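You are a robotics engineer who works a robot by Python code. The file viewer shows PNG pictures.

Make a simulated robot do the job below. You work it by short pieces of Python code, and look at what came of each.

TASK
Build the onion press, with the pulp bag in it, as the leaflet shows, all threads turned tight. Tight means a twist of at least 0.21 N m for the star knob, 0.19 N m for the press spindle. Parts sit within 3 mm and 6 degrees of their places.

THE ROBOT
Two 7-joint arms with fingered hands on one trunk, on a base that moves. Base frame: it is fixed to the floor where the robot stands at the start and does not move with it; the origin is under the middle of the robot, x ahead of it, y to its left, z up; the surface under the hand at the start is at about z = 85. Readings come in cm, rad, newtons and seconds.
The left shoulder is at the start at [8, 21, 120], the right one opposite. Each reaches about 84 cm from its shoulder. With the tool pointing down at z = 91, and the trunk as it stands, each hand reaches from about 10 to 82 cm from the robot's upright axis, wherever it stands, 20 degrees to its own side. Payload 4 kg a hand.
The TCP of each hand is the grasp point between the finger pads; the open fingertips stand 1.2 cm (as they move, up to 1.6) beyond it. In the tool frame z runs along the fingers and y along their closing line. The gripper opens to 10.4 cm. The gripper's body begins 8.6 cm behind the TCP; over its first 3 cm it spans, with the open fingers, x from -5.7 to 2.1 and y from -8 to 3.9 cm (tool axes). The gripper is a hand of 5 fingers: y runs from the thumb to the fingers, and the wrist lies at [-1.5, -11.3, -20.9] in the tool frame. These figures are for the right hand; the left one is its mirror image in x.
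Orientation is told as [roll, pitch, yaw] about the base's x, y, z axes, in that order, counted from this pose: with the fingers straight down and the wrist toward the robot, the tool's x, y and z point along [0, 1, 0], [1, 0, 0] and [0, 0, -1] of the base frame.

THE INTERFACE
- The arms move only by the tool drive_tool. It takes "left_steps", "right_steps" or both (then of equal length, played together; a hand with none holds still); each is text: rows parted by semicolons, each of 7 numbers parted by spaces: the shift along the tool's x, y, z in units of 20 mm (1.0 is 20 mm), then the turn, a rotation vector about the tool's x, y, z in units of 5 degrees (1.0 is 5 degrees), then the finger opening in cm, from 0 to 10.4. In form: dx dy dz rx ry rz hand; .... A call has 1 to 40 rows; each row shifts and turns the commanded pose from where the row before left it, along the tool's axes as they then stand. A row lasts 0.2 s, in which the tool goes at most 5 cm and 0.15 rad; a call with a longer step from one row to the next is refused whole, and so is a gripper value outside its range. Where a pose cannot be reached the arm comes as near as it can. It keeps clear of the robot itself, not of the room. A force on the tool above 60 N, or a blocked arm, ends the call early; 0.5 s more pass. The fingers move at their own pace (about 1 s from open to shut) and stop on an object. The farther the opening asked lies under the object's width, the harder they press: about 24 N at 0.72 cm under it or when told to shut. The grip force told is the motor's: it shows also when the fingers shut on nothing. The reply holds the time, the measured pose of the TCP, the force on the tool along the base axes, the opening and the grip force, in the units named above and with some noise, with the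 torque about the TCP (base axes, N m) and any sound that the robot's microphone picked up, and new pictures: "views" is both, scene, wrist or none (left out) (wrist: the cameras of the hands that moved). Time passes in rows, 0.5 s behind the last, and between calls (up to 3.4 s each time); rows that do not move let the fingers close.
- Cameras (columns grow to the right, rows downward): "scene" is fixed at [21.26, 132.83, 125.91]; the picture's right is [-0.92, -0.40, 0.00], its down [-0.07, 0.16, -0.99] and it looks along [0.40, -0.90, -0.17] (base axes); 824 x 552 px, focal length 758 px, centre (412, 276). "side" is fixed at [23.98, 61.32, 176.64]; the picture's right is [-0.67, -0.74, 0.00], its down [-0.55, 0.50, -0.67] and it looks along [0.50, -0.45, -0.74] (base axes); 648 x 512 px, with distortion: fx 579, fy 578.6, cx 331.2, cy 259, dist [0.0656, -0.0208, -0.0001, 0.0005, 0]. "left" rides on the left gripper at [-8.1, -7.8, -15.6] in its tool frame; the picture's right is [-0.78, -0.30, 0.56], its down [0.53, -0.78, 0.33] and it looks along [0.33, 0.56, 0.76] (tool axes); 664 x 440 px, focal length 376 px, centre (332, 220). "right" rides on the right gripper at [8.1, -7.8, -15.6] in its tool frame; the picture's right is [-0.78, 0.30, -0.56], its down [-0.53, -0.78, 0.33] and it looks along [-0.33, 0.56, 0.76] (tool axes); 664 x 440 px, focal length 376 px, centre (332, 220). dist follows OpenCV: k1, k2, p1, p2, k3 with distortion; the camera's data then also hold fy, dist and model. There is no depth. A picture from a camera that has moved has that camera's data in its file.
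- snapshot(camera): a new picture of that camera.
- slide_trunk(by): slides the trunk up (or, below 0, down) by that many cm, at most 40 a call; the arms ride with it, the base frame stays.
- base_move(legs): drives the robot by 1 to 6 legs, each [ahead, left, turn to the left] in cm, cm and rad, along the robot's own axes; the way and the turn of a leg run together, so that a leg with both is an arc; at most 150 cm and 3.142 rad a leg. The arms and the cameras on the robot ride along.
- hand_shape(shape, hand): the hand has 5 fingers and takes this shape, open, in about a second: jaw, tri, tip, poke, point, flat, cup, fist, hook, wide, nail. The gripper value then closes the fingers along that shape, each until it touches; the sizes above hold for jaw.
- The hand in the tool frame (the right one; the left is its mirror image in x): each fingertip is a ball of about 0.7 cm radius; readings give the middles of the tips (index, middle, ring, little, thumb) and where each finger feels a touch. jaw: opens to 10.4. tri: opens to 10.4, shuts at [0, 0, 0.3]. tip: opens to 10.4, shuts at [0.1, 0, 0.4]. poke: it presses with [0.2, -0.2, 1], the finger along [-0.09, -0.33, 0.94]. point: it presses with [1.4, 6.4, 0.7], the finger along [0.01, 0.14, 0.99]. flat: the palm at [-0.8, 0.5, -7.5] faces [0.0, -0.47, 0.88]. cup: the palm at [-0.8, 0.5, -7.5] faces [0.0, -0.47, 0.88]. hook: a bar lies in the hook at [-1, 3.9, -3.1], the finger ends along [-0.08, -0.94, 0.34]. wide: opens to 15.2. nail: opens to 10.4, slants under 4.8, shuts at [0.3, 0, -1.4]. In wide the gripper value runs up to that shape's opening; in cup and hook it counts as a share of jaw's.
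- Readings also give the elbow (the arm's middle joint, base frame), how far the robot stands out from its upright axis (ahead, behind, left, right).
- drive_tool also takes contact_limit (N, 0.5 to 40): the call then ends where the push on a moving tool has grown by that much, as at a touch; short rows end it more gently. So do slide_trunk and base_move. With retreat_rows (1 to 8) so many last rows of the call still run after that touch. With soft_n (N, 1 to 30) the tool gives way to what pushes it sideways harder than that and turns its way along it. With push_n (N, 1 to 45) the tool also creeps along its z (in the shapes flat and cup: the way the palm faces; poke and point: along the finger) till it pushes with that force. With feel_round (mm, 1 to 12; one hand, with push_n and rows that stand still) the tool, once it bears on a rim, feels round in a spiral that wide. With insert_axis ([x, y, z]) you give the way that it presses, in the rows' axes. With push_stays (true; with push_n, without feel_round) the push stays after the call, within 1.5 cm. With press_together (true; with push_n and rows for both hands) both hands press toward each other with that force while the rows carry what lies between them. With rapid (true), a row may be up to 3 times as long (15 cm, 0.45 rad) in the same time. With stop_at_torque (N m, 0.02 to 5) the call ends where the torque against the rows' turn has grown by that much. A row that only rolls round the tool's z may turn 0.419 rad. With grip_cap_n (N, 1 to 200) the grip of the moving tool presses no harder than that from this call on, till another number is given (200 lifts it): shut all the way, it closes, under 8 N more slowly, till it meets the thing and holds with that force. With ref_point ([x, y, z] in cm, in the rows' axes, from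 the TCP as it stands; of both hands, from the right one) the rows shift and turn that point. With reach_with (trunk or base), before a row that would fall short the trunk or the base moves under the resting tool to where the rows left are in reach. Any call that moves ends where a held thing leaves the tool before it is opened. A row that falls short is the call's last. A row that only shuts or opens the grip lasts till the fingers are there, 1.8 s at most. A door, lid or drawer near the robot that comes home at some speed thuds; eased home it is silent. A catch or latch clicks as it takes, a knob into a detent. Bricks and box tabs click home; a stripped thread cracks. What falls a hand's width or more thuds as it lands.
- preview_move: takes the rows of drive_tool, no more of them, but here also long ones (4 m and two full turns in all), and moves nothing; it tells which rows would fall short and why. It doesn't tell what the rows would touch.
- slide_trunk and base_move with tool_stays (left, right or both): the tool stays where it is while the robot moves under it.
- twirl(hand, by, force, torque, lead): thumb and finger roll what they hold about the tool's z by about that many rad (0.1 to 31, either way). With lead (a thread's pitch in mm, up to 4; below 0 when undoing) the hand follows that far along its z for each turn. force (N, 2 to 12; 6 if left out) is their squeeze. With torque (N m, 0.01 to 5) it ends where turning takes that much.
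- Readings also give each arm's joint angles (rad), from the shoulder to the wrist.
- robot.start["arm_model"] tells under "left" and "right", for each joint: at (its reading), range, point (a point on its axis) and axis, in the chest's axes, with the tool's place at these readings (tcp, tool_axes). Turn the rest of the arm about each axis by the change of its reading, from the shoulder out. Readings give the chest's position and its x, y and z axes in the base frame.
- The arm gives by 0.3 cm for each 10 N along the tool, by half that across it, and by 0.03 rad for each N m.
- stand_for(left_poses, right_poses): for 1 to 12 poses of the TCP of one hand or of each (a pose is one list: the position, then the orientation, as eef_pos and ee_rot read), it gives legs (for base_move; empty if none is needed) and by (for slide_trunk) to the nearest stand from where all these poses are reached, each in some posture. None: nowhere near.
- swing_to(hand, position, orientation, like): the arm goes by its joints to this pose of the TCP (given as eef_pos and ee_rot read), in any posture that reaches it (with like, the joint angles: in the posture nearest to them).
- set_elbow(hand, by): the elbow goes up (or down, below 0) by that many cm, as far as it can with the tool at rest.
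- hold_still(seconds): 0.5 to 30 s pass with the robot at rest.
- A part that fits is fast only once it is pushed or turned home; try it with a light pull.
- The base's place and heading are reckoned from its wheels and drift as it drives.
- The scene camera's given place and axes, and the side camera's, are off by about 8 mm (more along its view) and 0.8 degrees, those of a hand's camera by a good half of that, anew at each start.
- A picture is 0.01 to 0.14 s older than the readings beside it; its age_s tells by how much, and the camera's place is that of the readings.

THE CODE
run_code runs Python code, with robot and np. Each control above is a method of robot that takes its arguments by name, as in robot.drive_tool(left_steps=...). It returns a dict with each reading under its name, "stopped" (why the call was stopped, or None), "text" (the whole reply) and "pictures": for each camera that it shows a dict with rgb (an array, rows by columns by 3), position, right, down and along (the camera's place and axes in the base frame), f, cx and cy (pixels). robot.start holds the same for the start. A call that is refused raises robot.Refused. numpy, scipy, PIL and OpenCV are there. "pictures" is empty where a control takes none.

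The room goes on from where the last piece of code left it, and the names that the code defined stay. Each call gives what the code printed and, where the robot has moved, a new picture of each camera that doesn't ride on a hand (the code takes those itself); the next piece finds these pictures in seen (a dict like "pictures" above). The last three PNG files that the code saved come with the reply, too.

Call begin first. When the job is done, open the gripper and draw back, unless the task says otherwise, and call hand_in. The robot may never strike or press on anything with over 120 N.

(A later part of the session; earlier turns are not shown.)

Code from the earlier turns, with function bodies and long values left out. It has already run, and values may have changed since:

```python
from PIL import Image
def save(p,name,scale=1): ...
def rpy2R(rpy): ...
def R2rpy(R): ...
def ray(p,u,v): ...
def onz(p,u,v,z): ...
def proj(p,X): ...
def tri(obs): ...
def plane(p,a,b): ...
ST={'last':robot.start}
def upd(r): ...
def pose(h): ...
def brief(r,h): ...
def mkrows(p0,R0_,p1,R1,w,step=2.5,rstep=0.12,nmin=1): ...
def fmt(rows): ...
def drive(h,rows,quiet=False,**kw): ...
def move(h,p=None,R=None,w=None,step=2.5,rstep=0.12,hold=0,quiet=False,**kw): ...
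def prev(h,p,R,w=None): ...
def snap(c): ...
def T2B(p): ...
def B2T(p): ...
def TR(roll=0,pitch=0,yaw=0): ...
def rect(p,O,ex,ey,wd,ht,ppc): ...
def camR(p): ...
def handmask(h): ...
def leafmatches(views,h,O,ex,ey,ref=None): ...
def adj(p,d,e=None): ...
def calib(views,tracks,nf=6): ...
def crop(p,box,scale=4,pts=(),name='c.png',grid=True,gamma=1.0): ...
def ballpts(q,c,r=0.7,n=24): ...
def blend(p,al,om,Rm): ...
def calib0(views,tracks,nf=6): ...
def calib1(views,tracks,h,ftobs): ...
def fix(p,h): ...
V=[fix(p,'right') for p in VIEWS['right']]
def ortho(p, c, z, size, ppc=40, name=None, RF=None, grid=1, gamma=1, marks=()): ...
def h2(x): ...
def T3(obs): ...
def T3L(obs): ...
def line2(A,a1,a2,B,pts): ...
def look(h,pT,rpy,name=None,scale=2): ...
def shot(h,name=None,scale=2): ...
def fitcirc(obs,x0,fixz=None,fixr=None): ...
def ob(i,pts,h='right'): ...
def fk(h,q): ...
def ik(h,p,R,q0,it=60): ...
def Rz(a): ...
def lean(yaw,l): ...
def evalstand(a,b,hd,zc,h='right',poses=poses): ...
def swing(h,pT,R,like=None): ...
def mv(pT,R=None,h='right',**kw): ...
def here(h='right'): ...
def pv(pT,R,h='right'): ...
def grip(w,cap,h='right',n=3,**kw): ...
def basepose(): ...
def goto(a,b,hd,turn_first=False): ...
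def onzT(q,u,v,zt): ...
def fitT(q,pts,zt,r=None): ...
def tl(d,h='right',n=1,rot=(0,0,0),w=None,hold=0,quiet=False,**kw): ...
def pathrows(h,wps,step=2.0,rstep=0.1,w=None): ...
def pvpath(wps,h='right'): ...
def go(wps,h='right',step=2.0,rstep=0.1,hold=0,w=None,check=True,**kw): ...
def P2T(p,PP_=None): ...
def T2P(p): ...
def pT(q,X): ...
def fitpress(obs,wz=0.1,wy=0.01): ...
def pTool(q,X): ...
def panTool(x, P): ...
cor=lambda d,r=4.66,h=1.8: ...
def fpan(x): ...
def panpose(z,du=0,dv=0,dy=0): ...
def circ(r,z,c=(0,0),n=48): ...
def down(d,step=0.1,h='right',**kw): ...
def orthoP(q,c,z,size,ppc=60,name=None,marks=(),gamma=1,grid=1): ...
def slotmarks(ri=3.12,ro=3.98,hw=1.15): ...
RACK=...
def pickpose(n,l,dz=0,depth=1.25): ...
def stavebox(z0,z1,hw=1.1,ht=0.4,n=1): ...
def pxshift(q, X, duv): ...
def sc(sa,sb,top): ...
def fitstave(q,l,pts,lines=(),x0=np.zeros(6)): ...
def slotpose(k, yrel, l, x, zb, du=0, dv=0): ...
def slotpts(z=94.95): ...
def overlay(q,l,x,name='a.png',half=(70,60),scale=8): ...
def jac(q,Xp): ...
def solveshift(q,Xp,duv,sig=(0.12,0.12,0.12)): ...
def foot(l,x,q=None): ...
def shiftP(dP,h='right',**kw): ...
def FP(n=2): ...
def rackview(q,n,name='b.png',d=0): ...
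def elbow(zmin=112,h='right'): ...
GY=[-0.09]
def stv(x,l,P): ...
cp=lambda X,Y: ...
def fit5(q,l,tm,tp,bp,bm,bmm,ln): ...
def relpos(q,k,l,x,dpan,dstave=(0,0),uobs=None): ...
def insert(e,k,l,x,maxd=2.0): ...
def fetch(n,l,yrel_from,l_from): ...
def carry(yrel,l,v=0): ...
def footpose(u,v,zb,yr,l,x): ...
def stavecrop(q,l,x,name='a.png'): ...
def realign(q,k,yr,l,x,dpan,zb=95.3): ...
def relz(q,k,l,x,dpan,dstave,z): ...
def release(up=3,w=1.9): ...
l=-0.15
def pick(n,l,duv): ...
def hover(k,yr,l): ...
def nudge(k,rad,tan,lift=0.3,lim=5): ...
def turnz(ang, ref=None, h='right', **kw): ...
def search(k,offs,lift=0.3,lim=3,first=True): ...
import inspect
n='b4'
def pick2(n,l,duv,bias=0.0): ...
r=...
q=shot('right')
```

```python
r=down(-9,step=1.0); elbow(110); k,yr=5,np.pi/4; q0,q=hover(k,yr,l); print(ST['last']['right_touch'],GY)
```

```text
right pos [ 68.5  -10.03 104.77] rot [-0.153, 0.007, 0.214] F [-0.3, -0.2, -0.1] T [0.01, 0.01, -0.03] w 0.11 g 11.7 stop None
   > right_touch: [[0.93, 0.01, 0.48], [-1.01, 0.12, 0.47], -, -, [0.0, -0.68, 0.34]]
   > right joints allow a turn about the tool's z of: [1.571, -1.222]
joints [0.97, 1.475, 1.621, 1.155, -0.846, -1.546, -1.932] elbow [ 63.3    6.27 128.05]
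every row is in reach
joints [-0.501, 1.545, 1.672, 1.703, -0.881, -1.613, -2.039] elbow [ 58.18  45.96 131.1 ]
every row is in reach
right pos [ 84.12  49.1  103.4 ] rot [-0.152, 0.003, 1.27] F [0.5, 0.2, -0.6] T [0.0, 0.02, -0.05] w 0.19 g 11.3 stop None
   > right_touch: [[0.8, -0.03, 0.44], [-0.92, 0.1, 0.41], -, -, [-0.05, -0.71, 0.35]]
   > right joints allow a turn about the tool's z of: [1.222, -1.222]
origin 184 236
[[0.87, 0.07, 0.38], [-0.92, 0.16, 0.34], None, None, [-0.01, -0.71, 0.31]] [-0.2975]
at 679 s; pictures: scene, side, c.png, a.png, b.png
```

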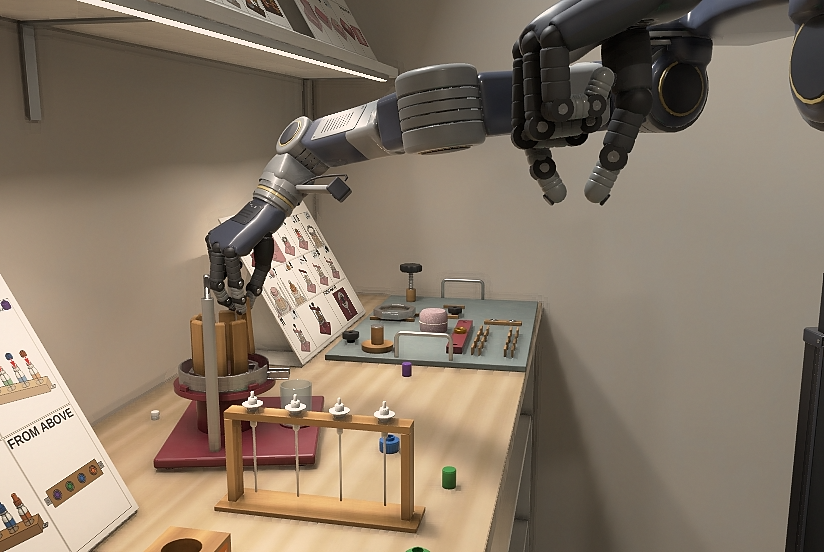

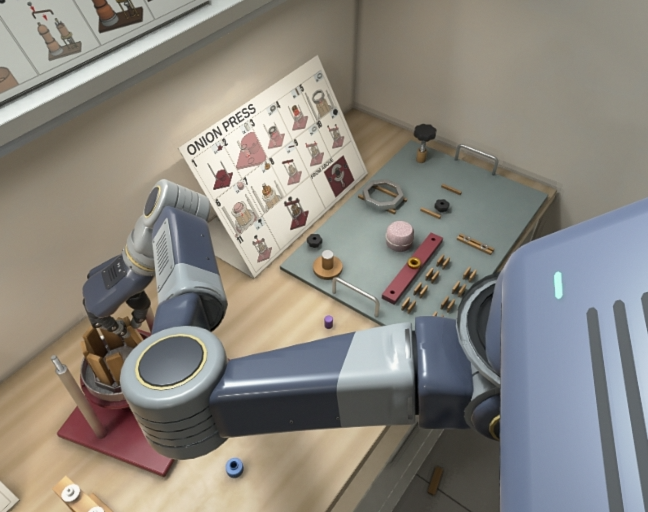

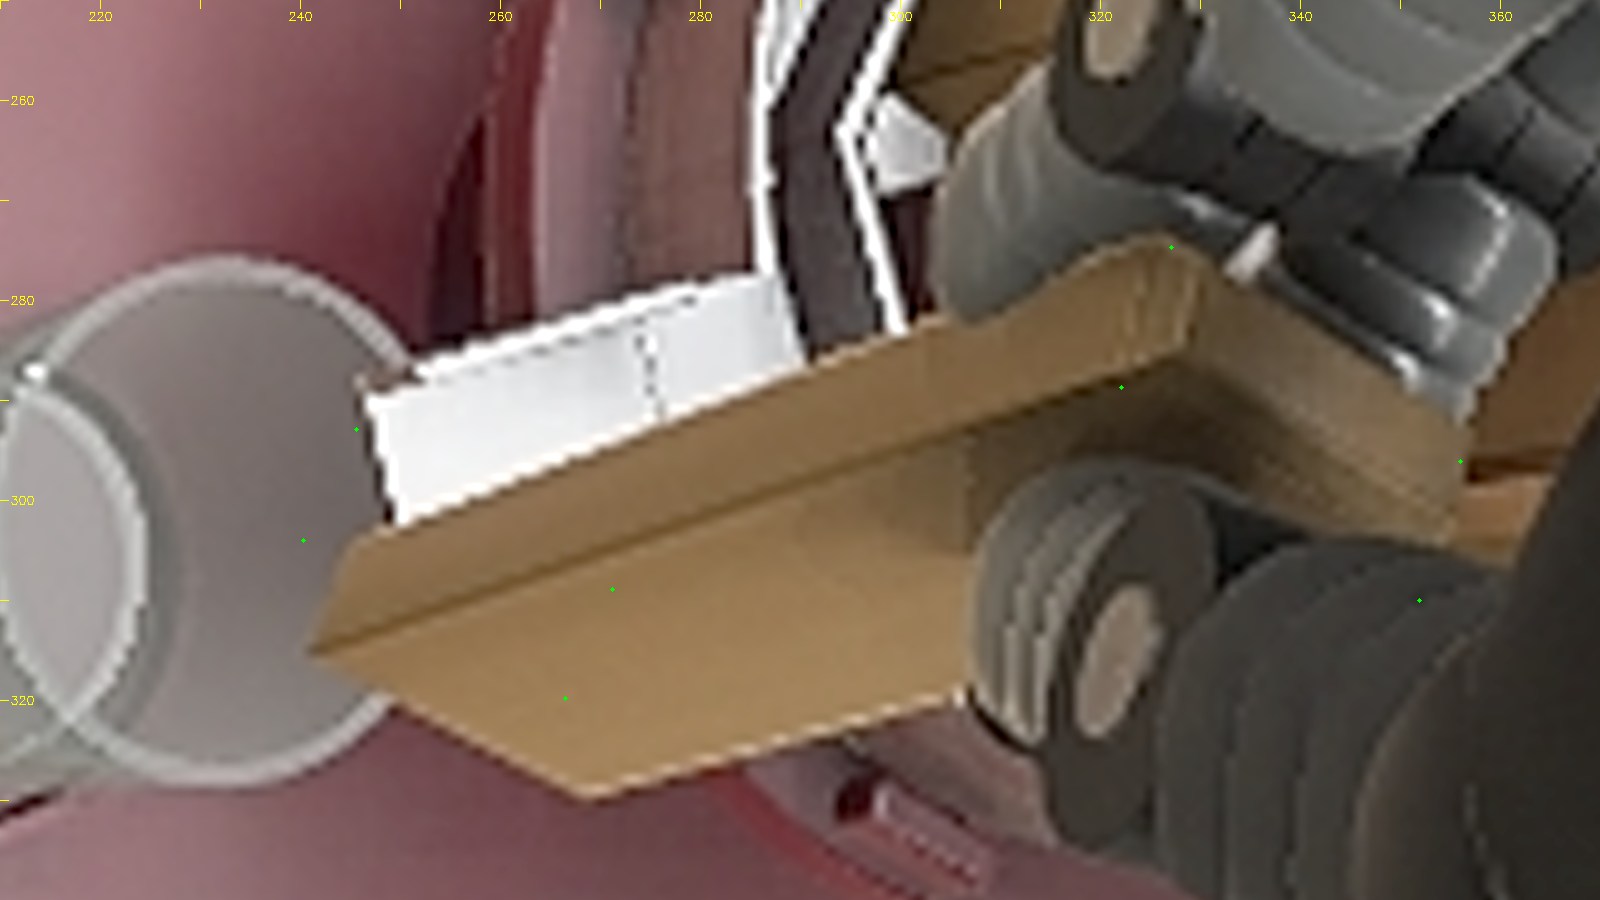

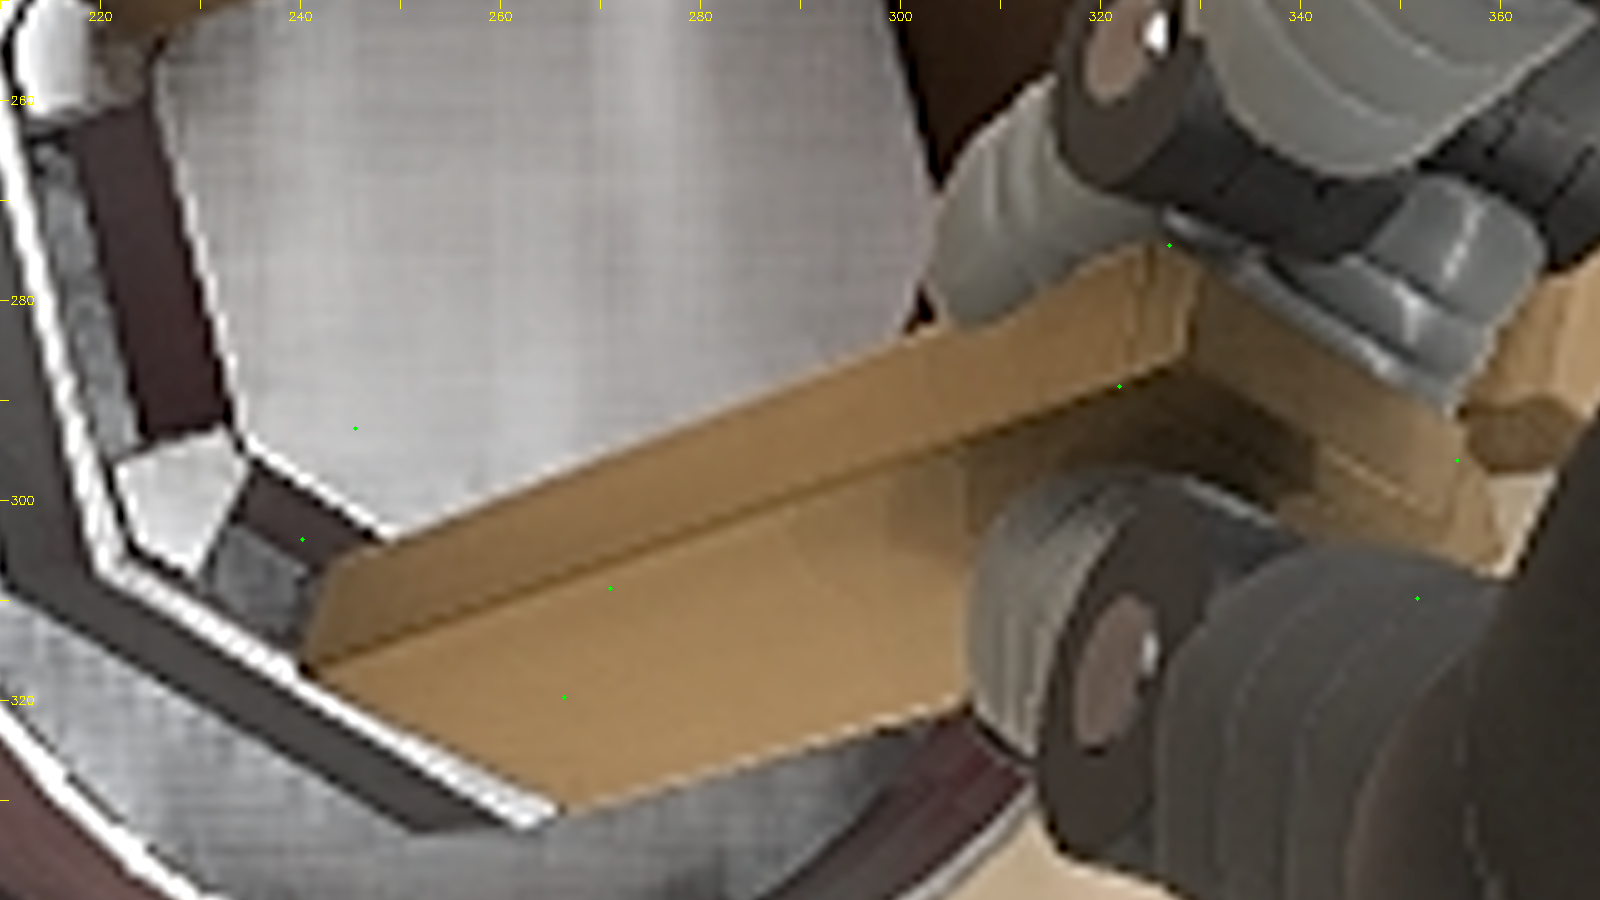

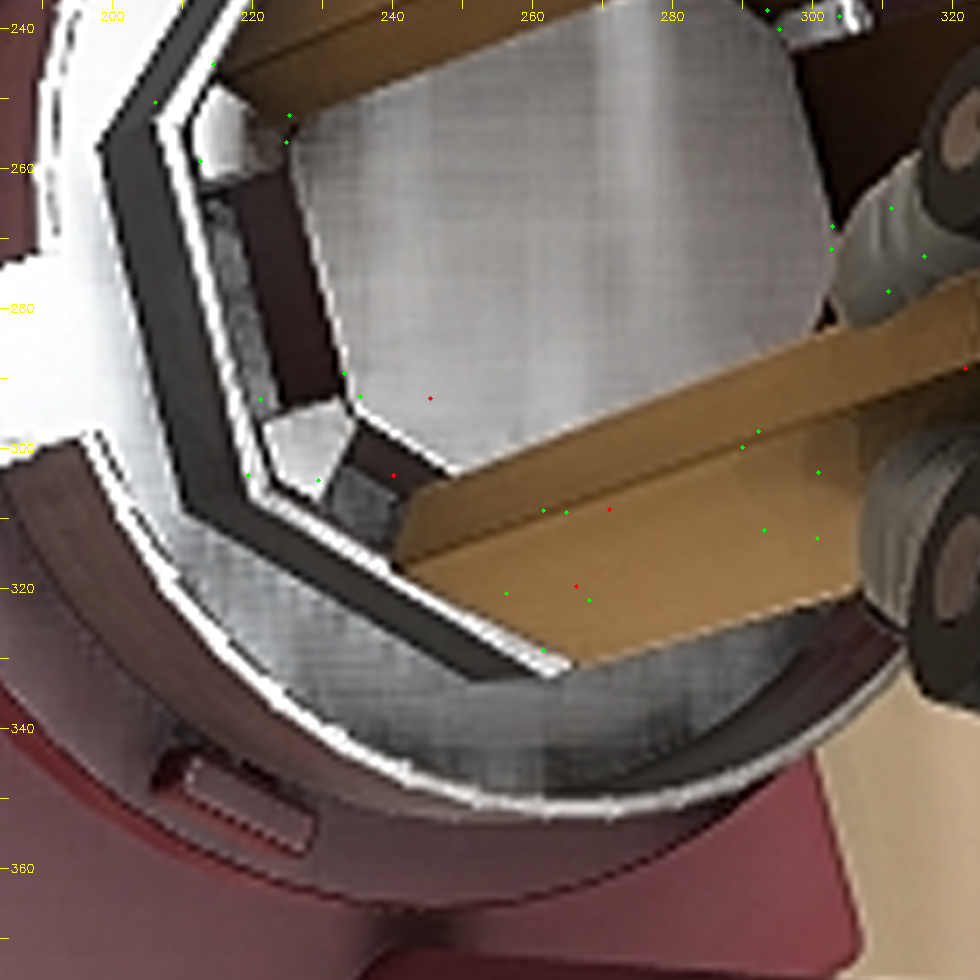

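```python
xs=fit5(q,l,(1122,383),(1148,243),(338,562),(301,667),(565,811),(950,712))
q=realign(q,k,yr,l,xs,np.array([0.0,3.0]),zb=95.5); stavecrop(q,l,xs,'b.png'); print(foot(l,xs),jac(q,Rz(k*np.pi/4)@[3.58,0,94.95]),ST['last']['right_touch'])
```

```text
[0.009, 0.076, 0.089, -0.038, 0.098, 0.031] [-0.5 -0.1  0.5  0.1  0.1 -0.6 -0.6  0.3  0.5  0.3  0.2]
origin 194 258
[-2.43 -2.44 95.47] [[ 12.26  -5.08   7.8 ]
 [ -5.43 -14.4   -2.54]] [[0.93, -0.01, 0.37], [-0.96, 0.18, 0.33], None, None, [-0.02, -0.7, 0.28]]
at 681 s; pictures: scene, side, a.png, b.png
```

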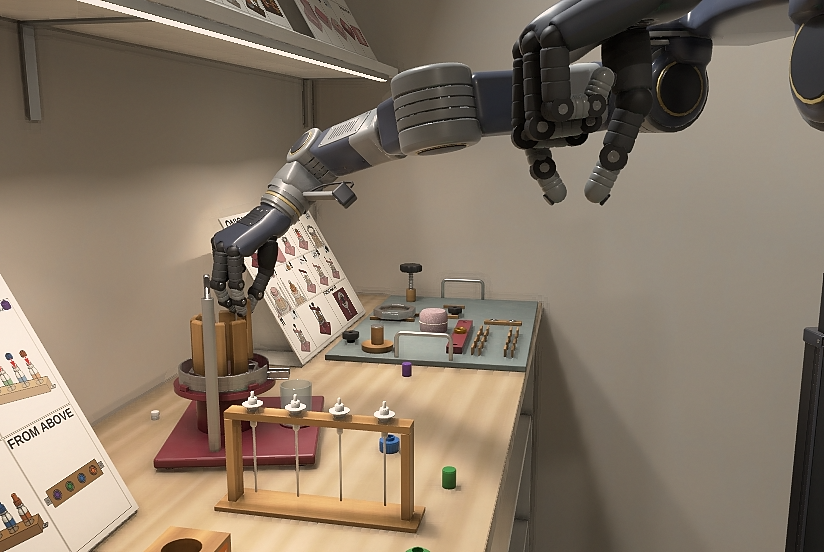

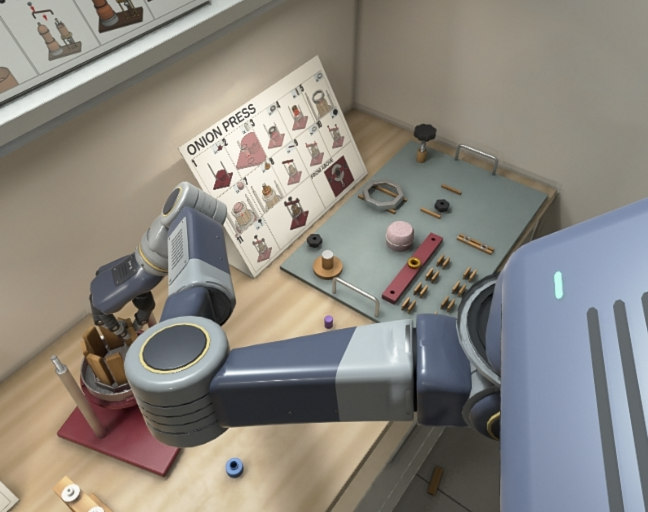

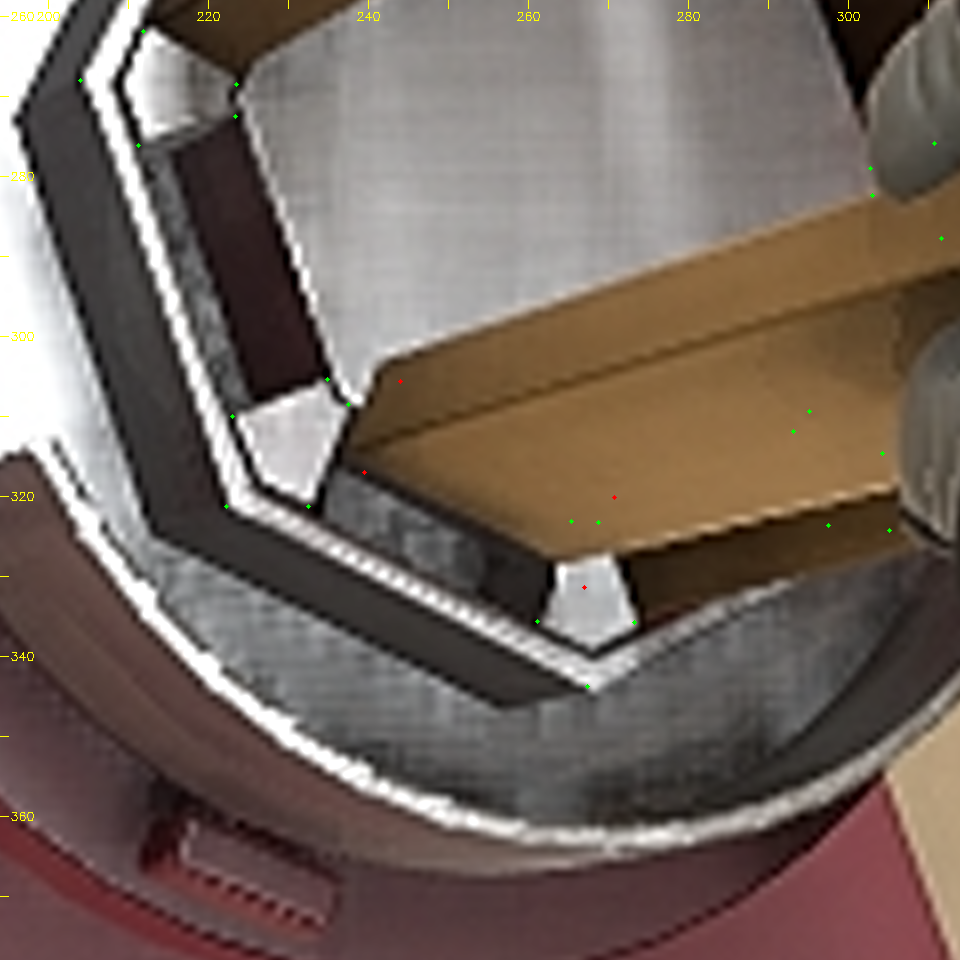

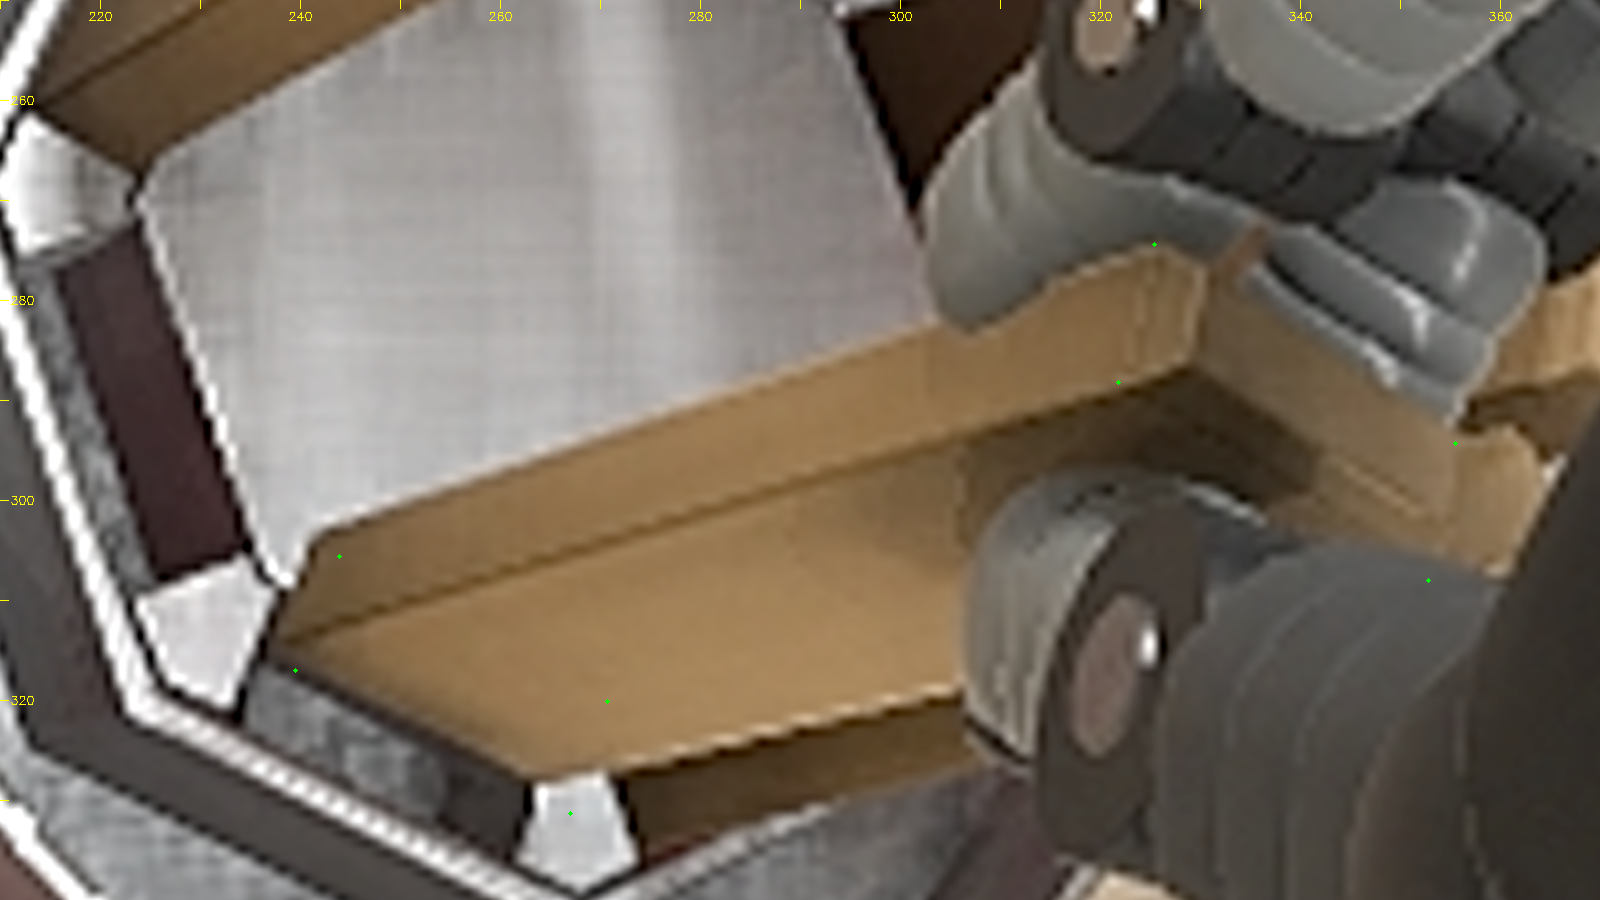

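```python
ims=[]
for i in range(6):
    q=shot('right'); ims.append(crop(q,(222,292,282,342),8,name=None))
Image.fromarray(np.vstack([np.hstack(ims[:3]),np.hstack(ims[3:])])).save('a.png')
```

```text
at 684 s; pictures: scene, side, a.png
```

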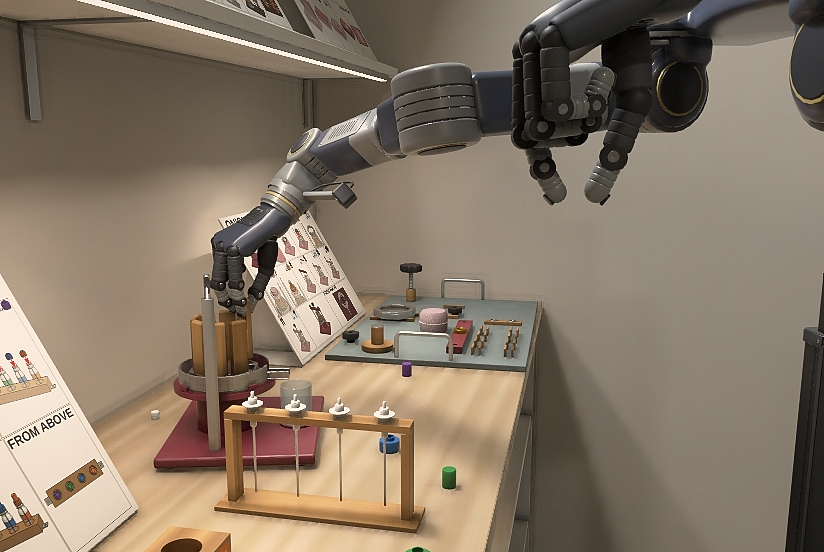

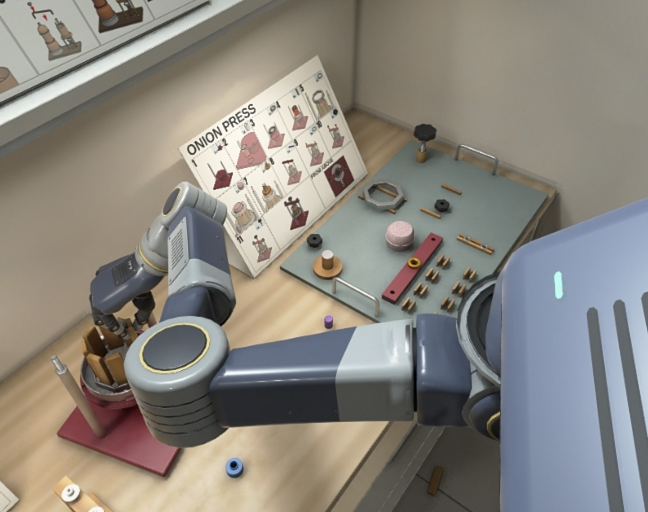

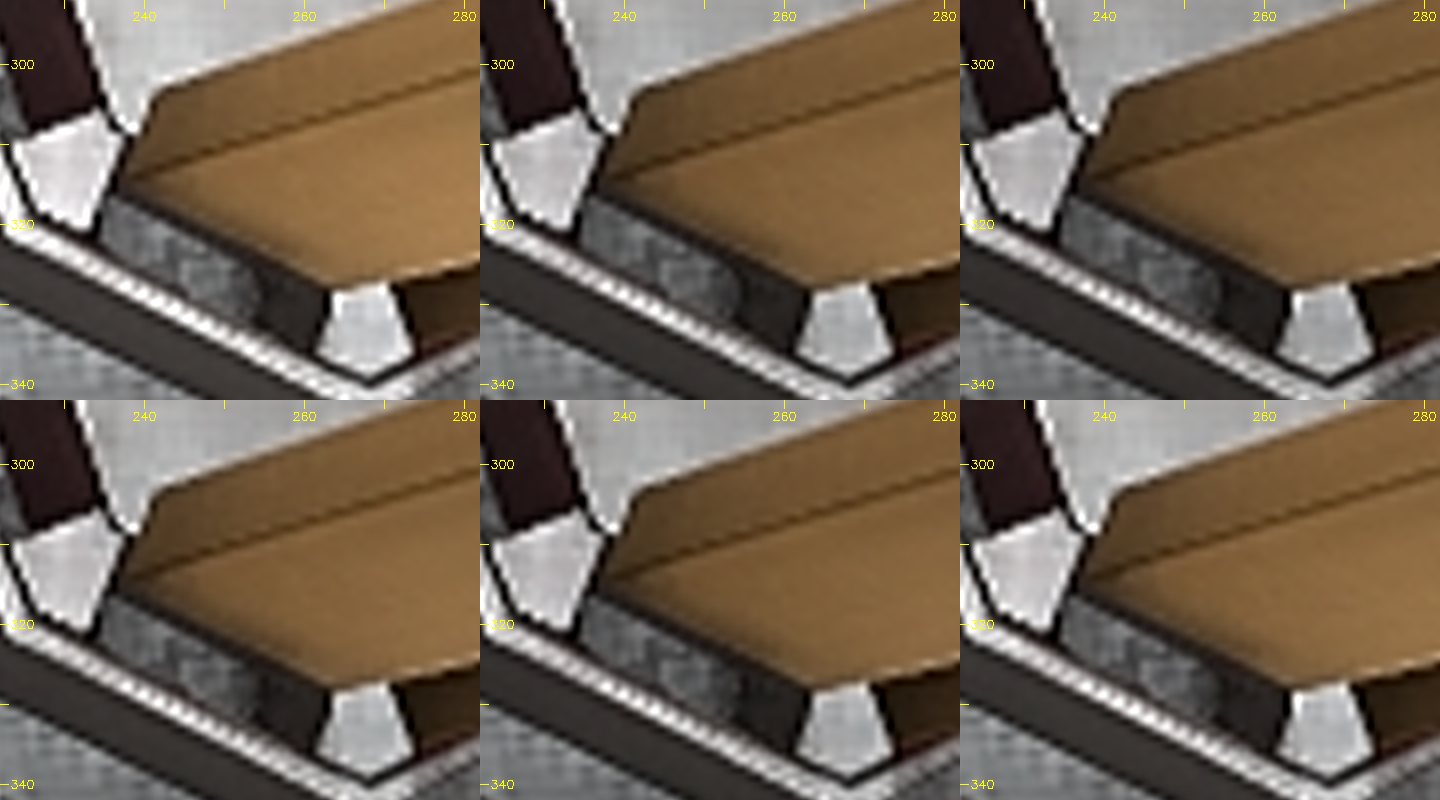

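```python
xs=fit5(q,l,(1124,383),(1148,245),(316,533),(273,643),(537,784),(950,688))
e=relpos(q,k,l,xs,np.array([0.3,0.2]),(0,0))
shiftP([-e[0],-e[1],0],hold=1,quiet=True)
q=shot('right'); overlay(q,l,xs,half=(50,50),scale=9); print(foot(l,xs))
```

```text
[-0.003, 0.039, 0.103, -0.009, 0.088, 0.043] [-0.5  0.1  0.6 -0.1 -0.2 -0.4 -0.3  0.1  0.5  0.2 -0.1]
by readings [-0.01  0.32  0.51] corrected [-0.02  0.34  0.5 ]
origin 201 266
[-2.58 -2.62 95.49]
at 685 s; pictures: scene, side, a.png
```

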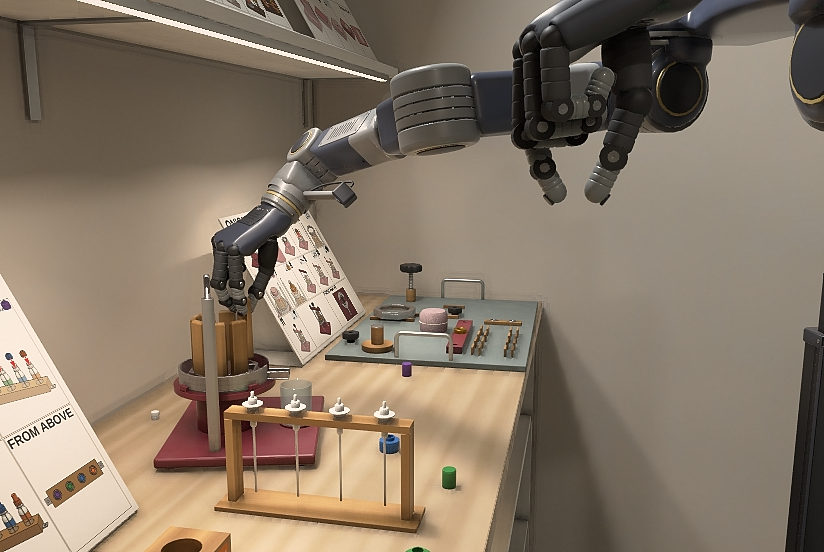

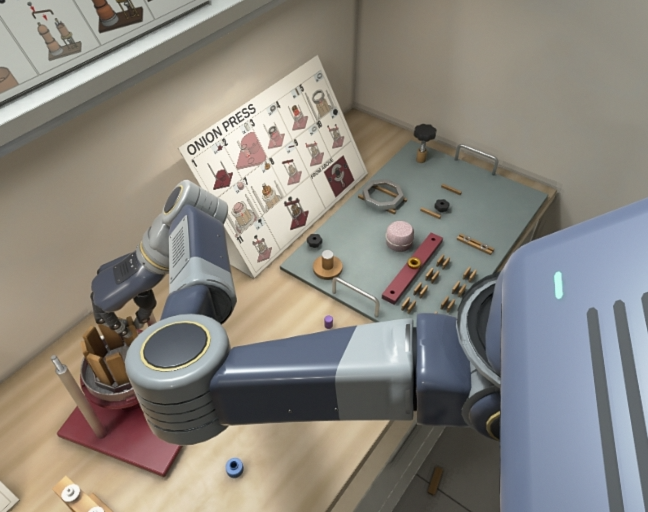

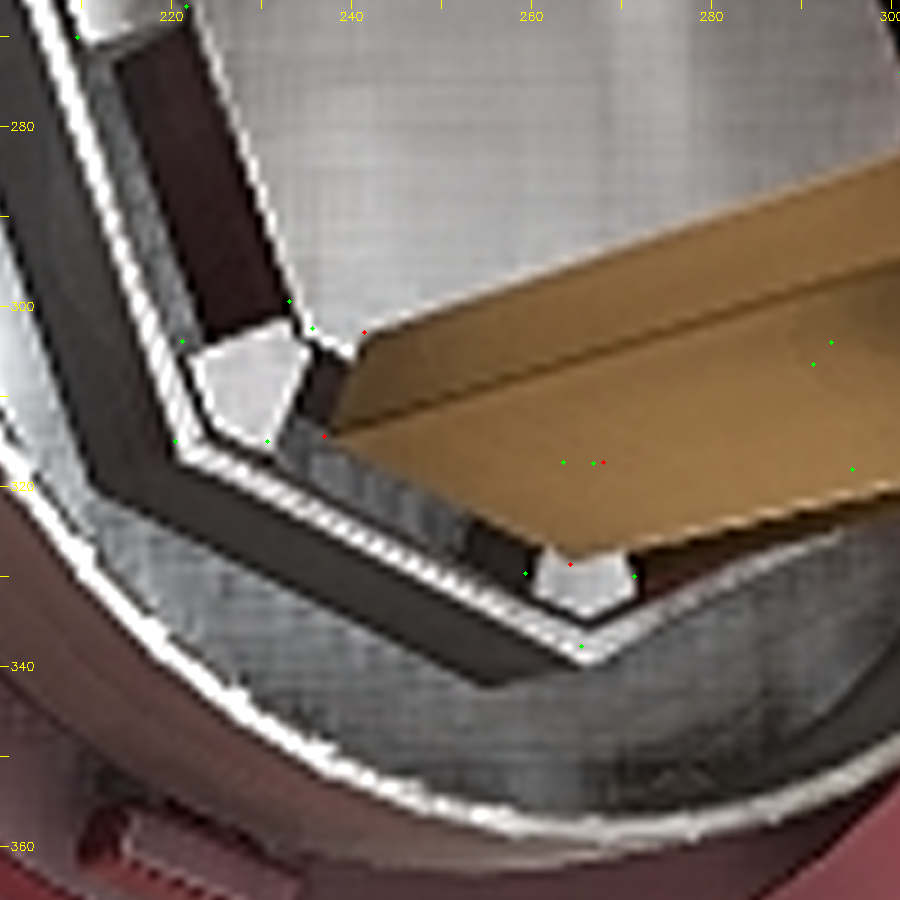

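```python
q,f=insert(np.array([0,0.01,0.5]),k,l,xs)
```

```text
right pos [ 84.29  48.75 101.05] rot [-0.108, -0.099, 1.229] F [-0.8, -0.1, 1.8] T [-0.03, 0.0, 0.01] w 0.19 g 11.8 stop stopped in row 21 (right hand): the force on the tool changed by as much as was asked; the commanded pose now lies on the row's line, as far along as the tool got
   > right_touch: [[0.97, -0.04, 0.37], [-0.81, 0.11, 0.5], -, -, [0.01, -0.67, 0.2]]
   > right joints allow a turn about the tool's z of: [1.396, -1.222]
   > stopped in row 21 (right hand): the force on the tool changed by as much as was asked; the commanded pose now lies on the row's line, as far along as the tool got
foot [-2.57 -2.75 93.5 ] [-0.2  -0.13  1.49]
origin 201 266
at 692 s; pictures: scene, side, a.png
```

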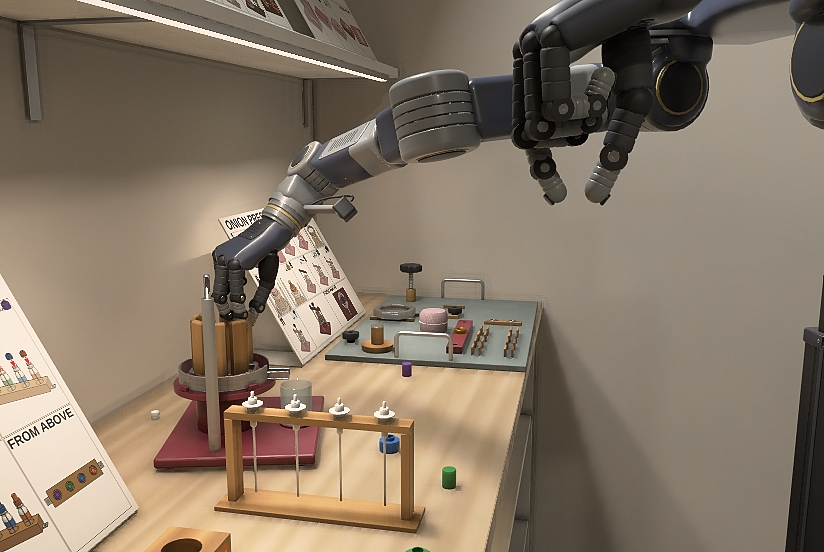

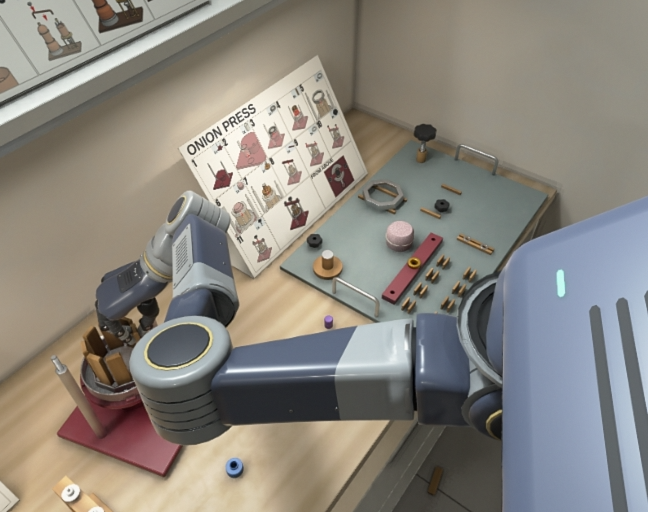

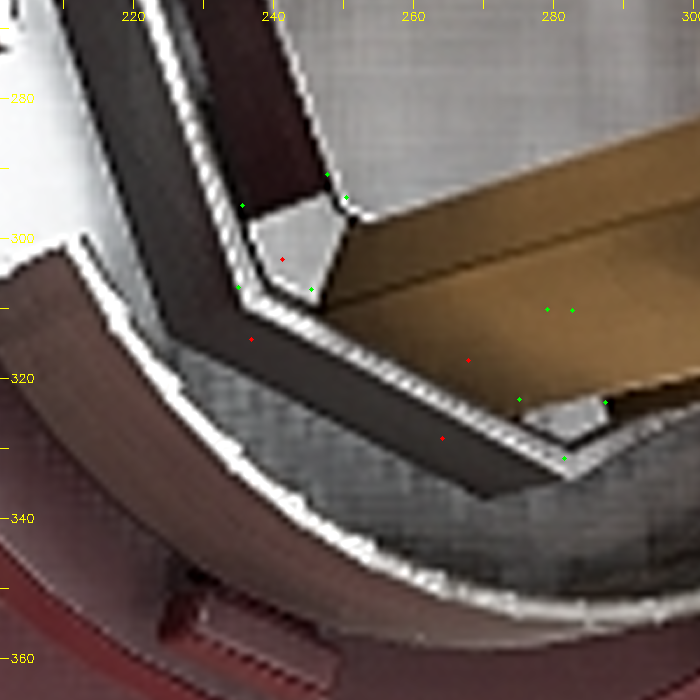

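```python
release(); shot('right','a.png')
go([([76,24,111],lean(0.6,0)),([62,22,113],lean(0.2,0))],w=2.6,hold=1)
elbow(100)
print(robot.start['arm_model']['right'])
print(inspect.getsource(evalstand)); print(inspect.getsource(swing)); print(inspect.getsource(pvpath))
shot('right','b.png')
```

```text
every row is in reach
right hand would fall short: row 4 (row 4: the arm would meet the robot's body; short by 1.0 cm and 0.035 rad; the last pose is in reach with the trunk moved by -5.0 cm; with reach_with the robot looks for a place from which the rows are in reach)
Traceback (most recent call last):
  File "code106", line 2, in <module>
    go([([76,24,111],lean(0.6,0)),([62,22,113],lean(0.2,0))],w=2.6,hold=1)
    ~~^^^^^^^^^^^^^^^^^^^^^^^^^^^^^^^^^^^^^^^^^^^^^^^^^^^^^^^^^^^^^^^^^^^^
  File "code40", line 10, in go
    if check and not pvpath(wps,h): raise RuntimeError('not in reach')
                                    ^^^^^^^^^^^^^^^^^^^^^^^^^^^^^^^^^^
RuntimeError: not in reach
at 699 s; pictures: scene, side, a.png
```

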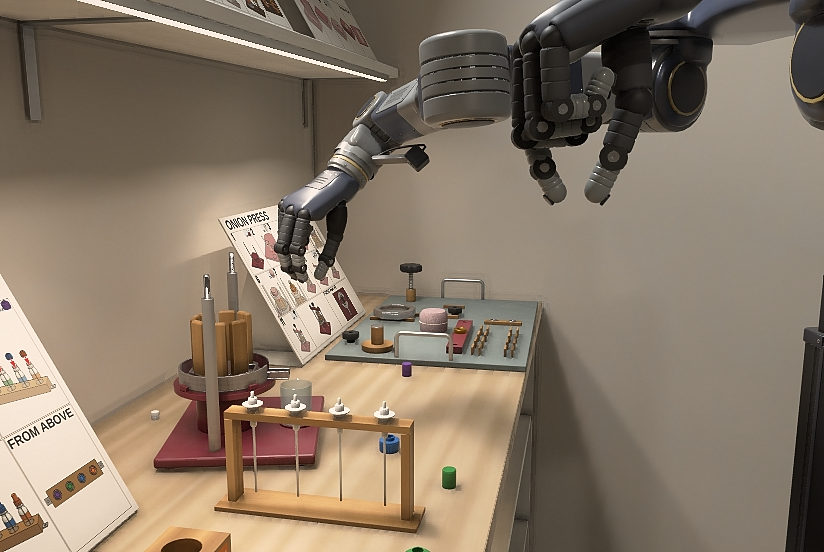

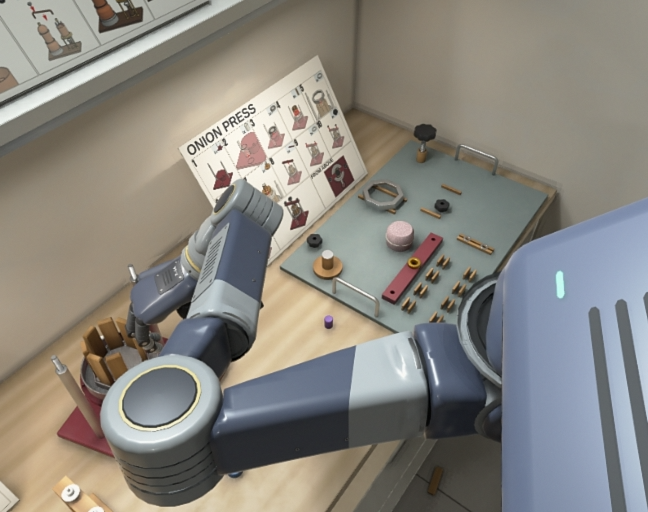

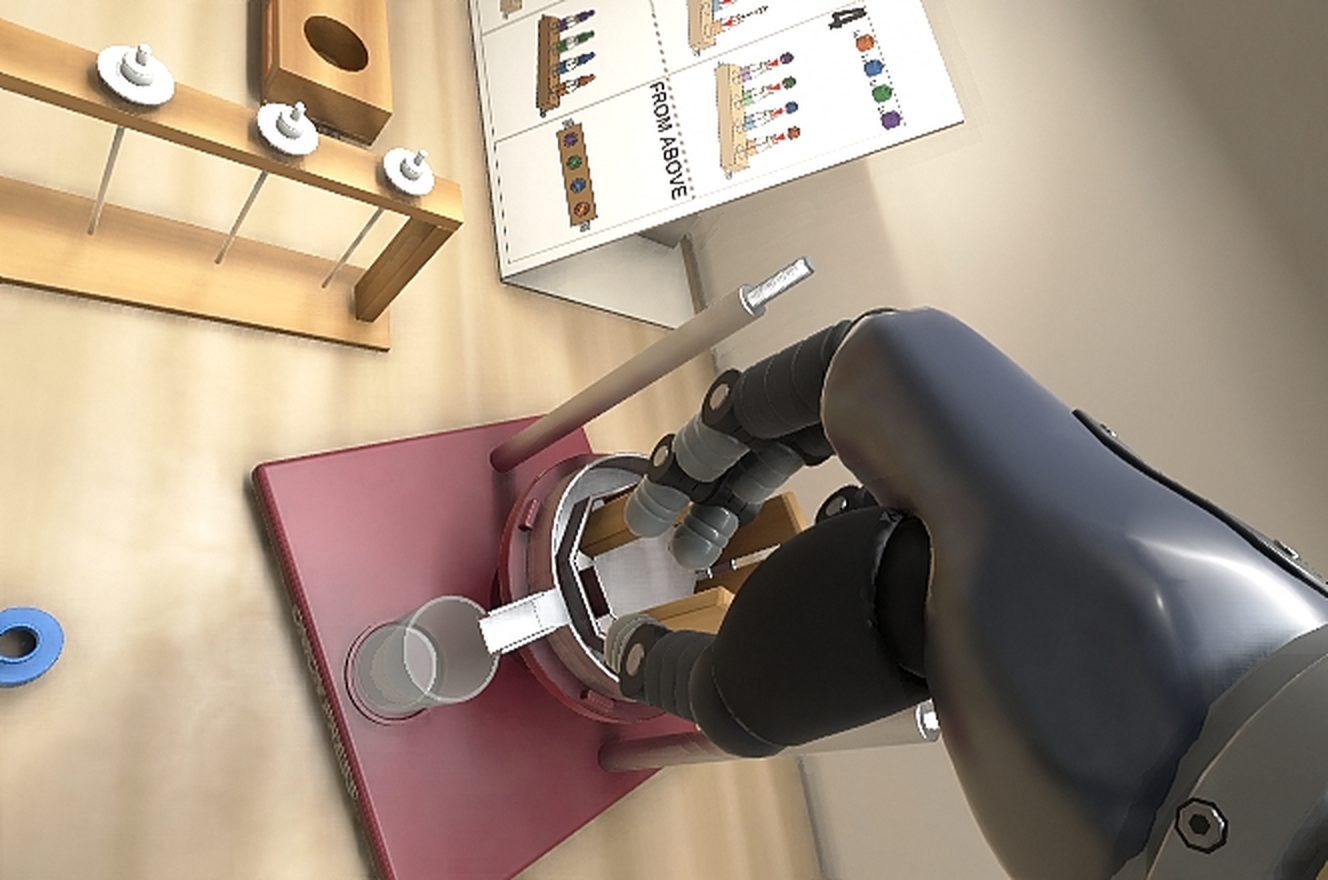

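```python
go([([76,20,110],lean(0.6,0)),([66,10,108],lean(0.2,0))],w=2.6,hold=1)
elbow(100)
print(robot.start['arm_model']['right'])
q=shot('right','b.png'); q2=shot('left','a.png')
```

```text
every row is in reach
right pos [ 62.7   23.21 107.82] rot [0.002, -0.006, 0.409] F [0.0, -0.3, -0.1] T [0.01, -0.01, 0.0] w 2.46 g 0.2 stop None
   > right joints allow a turn about the tool's z of: [1.222, -1.222]
joints [0.024, 1.614, 1.73, 2.19, -0.96, -1.766, -2.112] elbow [ 67.34  32.96 133.37]
{'at': [-0.48468, 1.43518, 0.44838, 1.43065, -0.67632, -2.01638, -0.2913], 'range': [[-1.8675, 1.8675], [-1.15192, 2.16421], [-2.56563, 2.56563], [0.03491, 2.56563], [-2.86234, 2.86234], [-2.00713, 2.00713], [-3.00197, 3.00197]], 'point': [[7.62, -21.14, 7.01], [7.64, -21.14, 0.01], [15.53, -16.98, -1.18], [33.34, -6.63, -5.74], [35.78, -10.13, 3.09], [44.49, -15.43, 20.76], [48.73, -15.43, 15.19]], 'axis': [[0.003, 0.0011, -1.0], [0.466, -0.8848, 0.0004], [0.8771, 0.4619, -0.1321], [0.3693, -0.8242, -0.4294], [0.4268, -0.26, 0.8662], [-0.2286, -0.9577, -0.1749], [0.6056, 0.0007, -0.7958]], 'slides': [False, False, False, False, False, False, False], 'tcp': [55.94, -13.91, -0.11], 'tool_axes': [[0.0001, 1.0, 0.001], [1.0, -0.0001, 0.0047], [0.0047, 0.001, -1.0]]}
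at 704 s; pictures: scene, side, b.png, a.png
```

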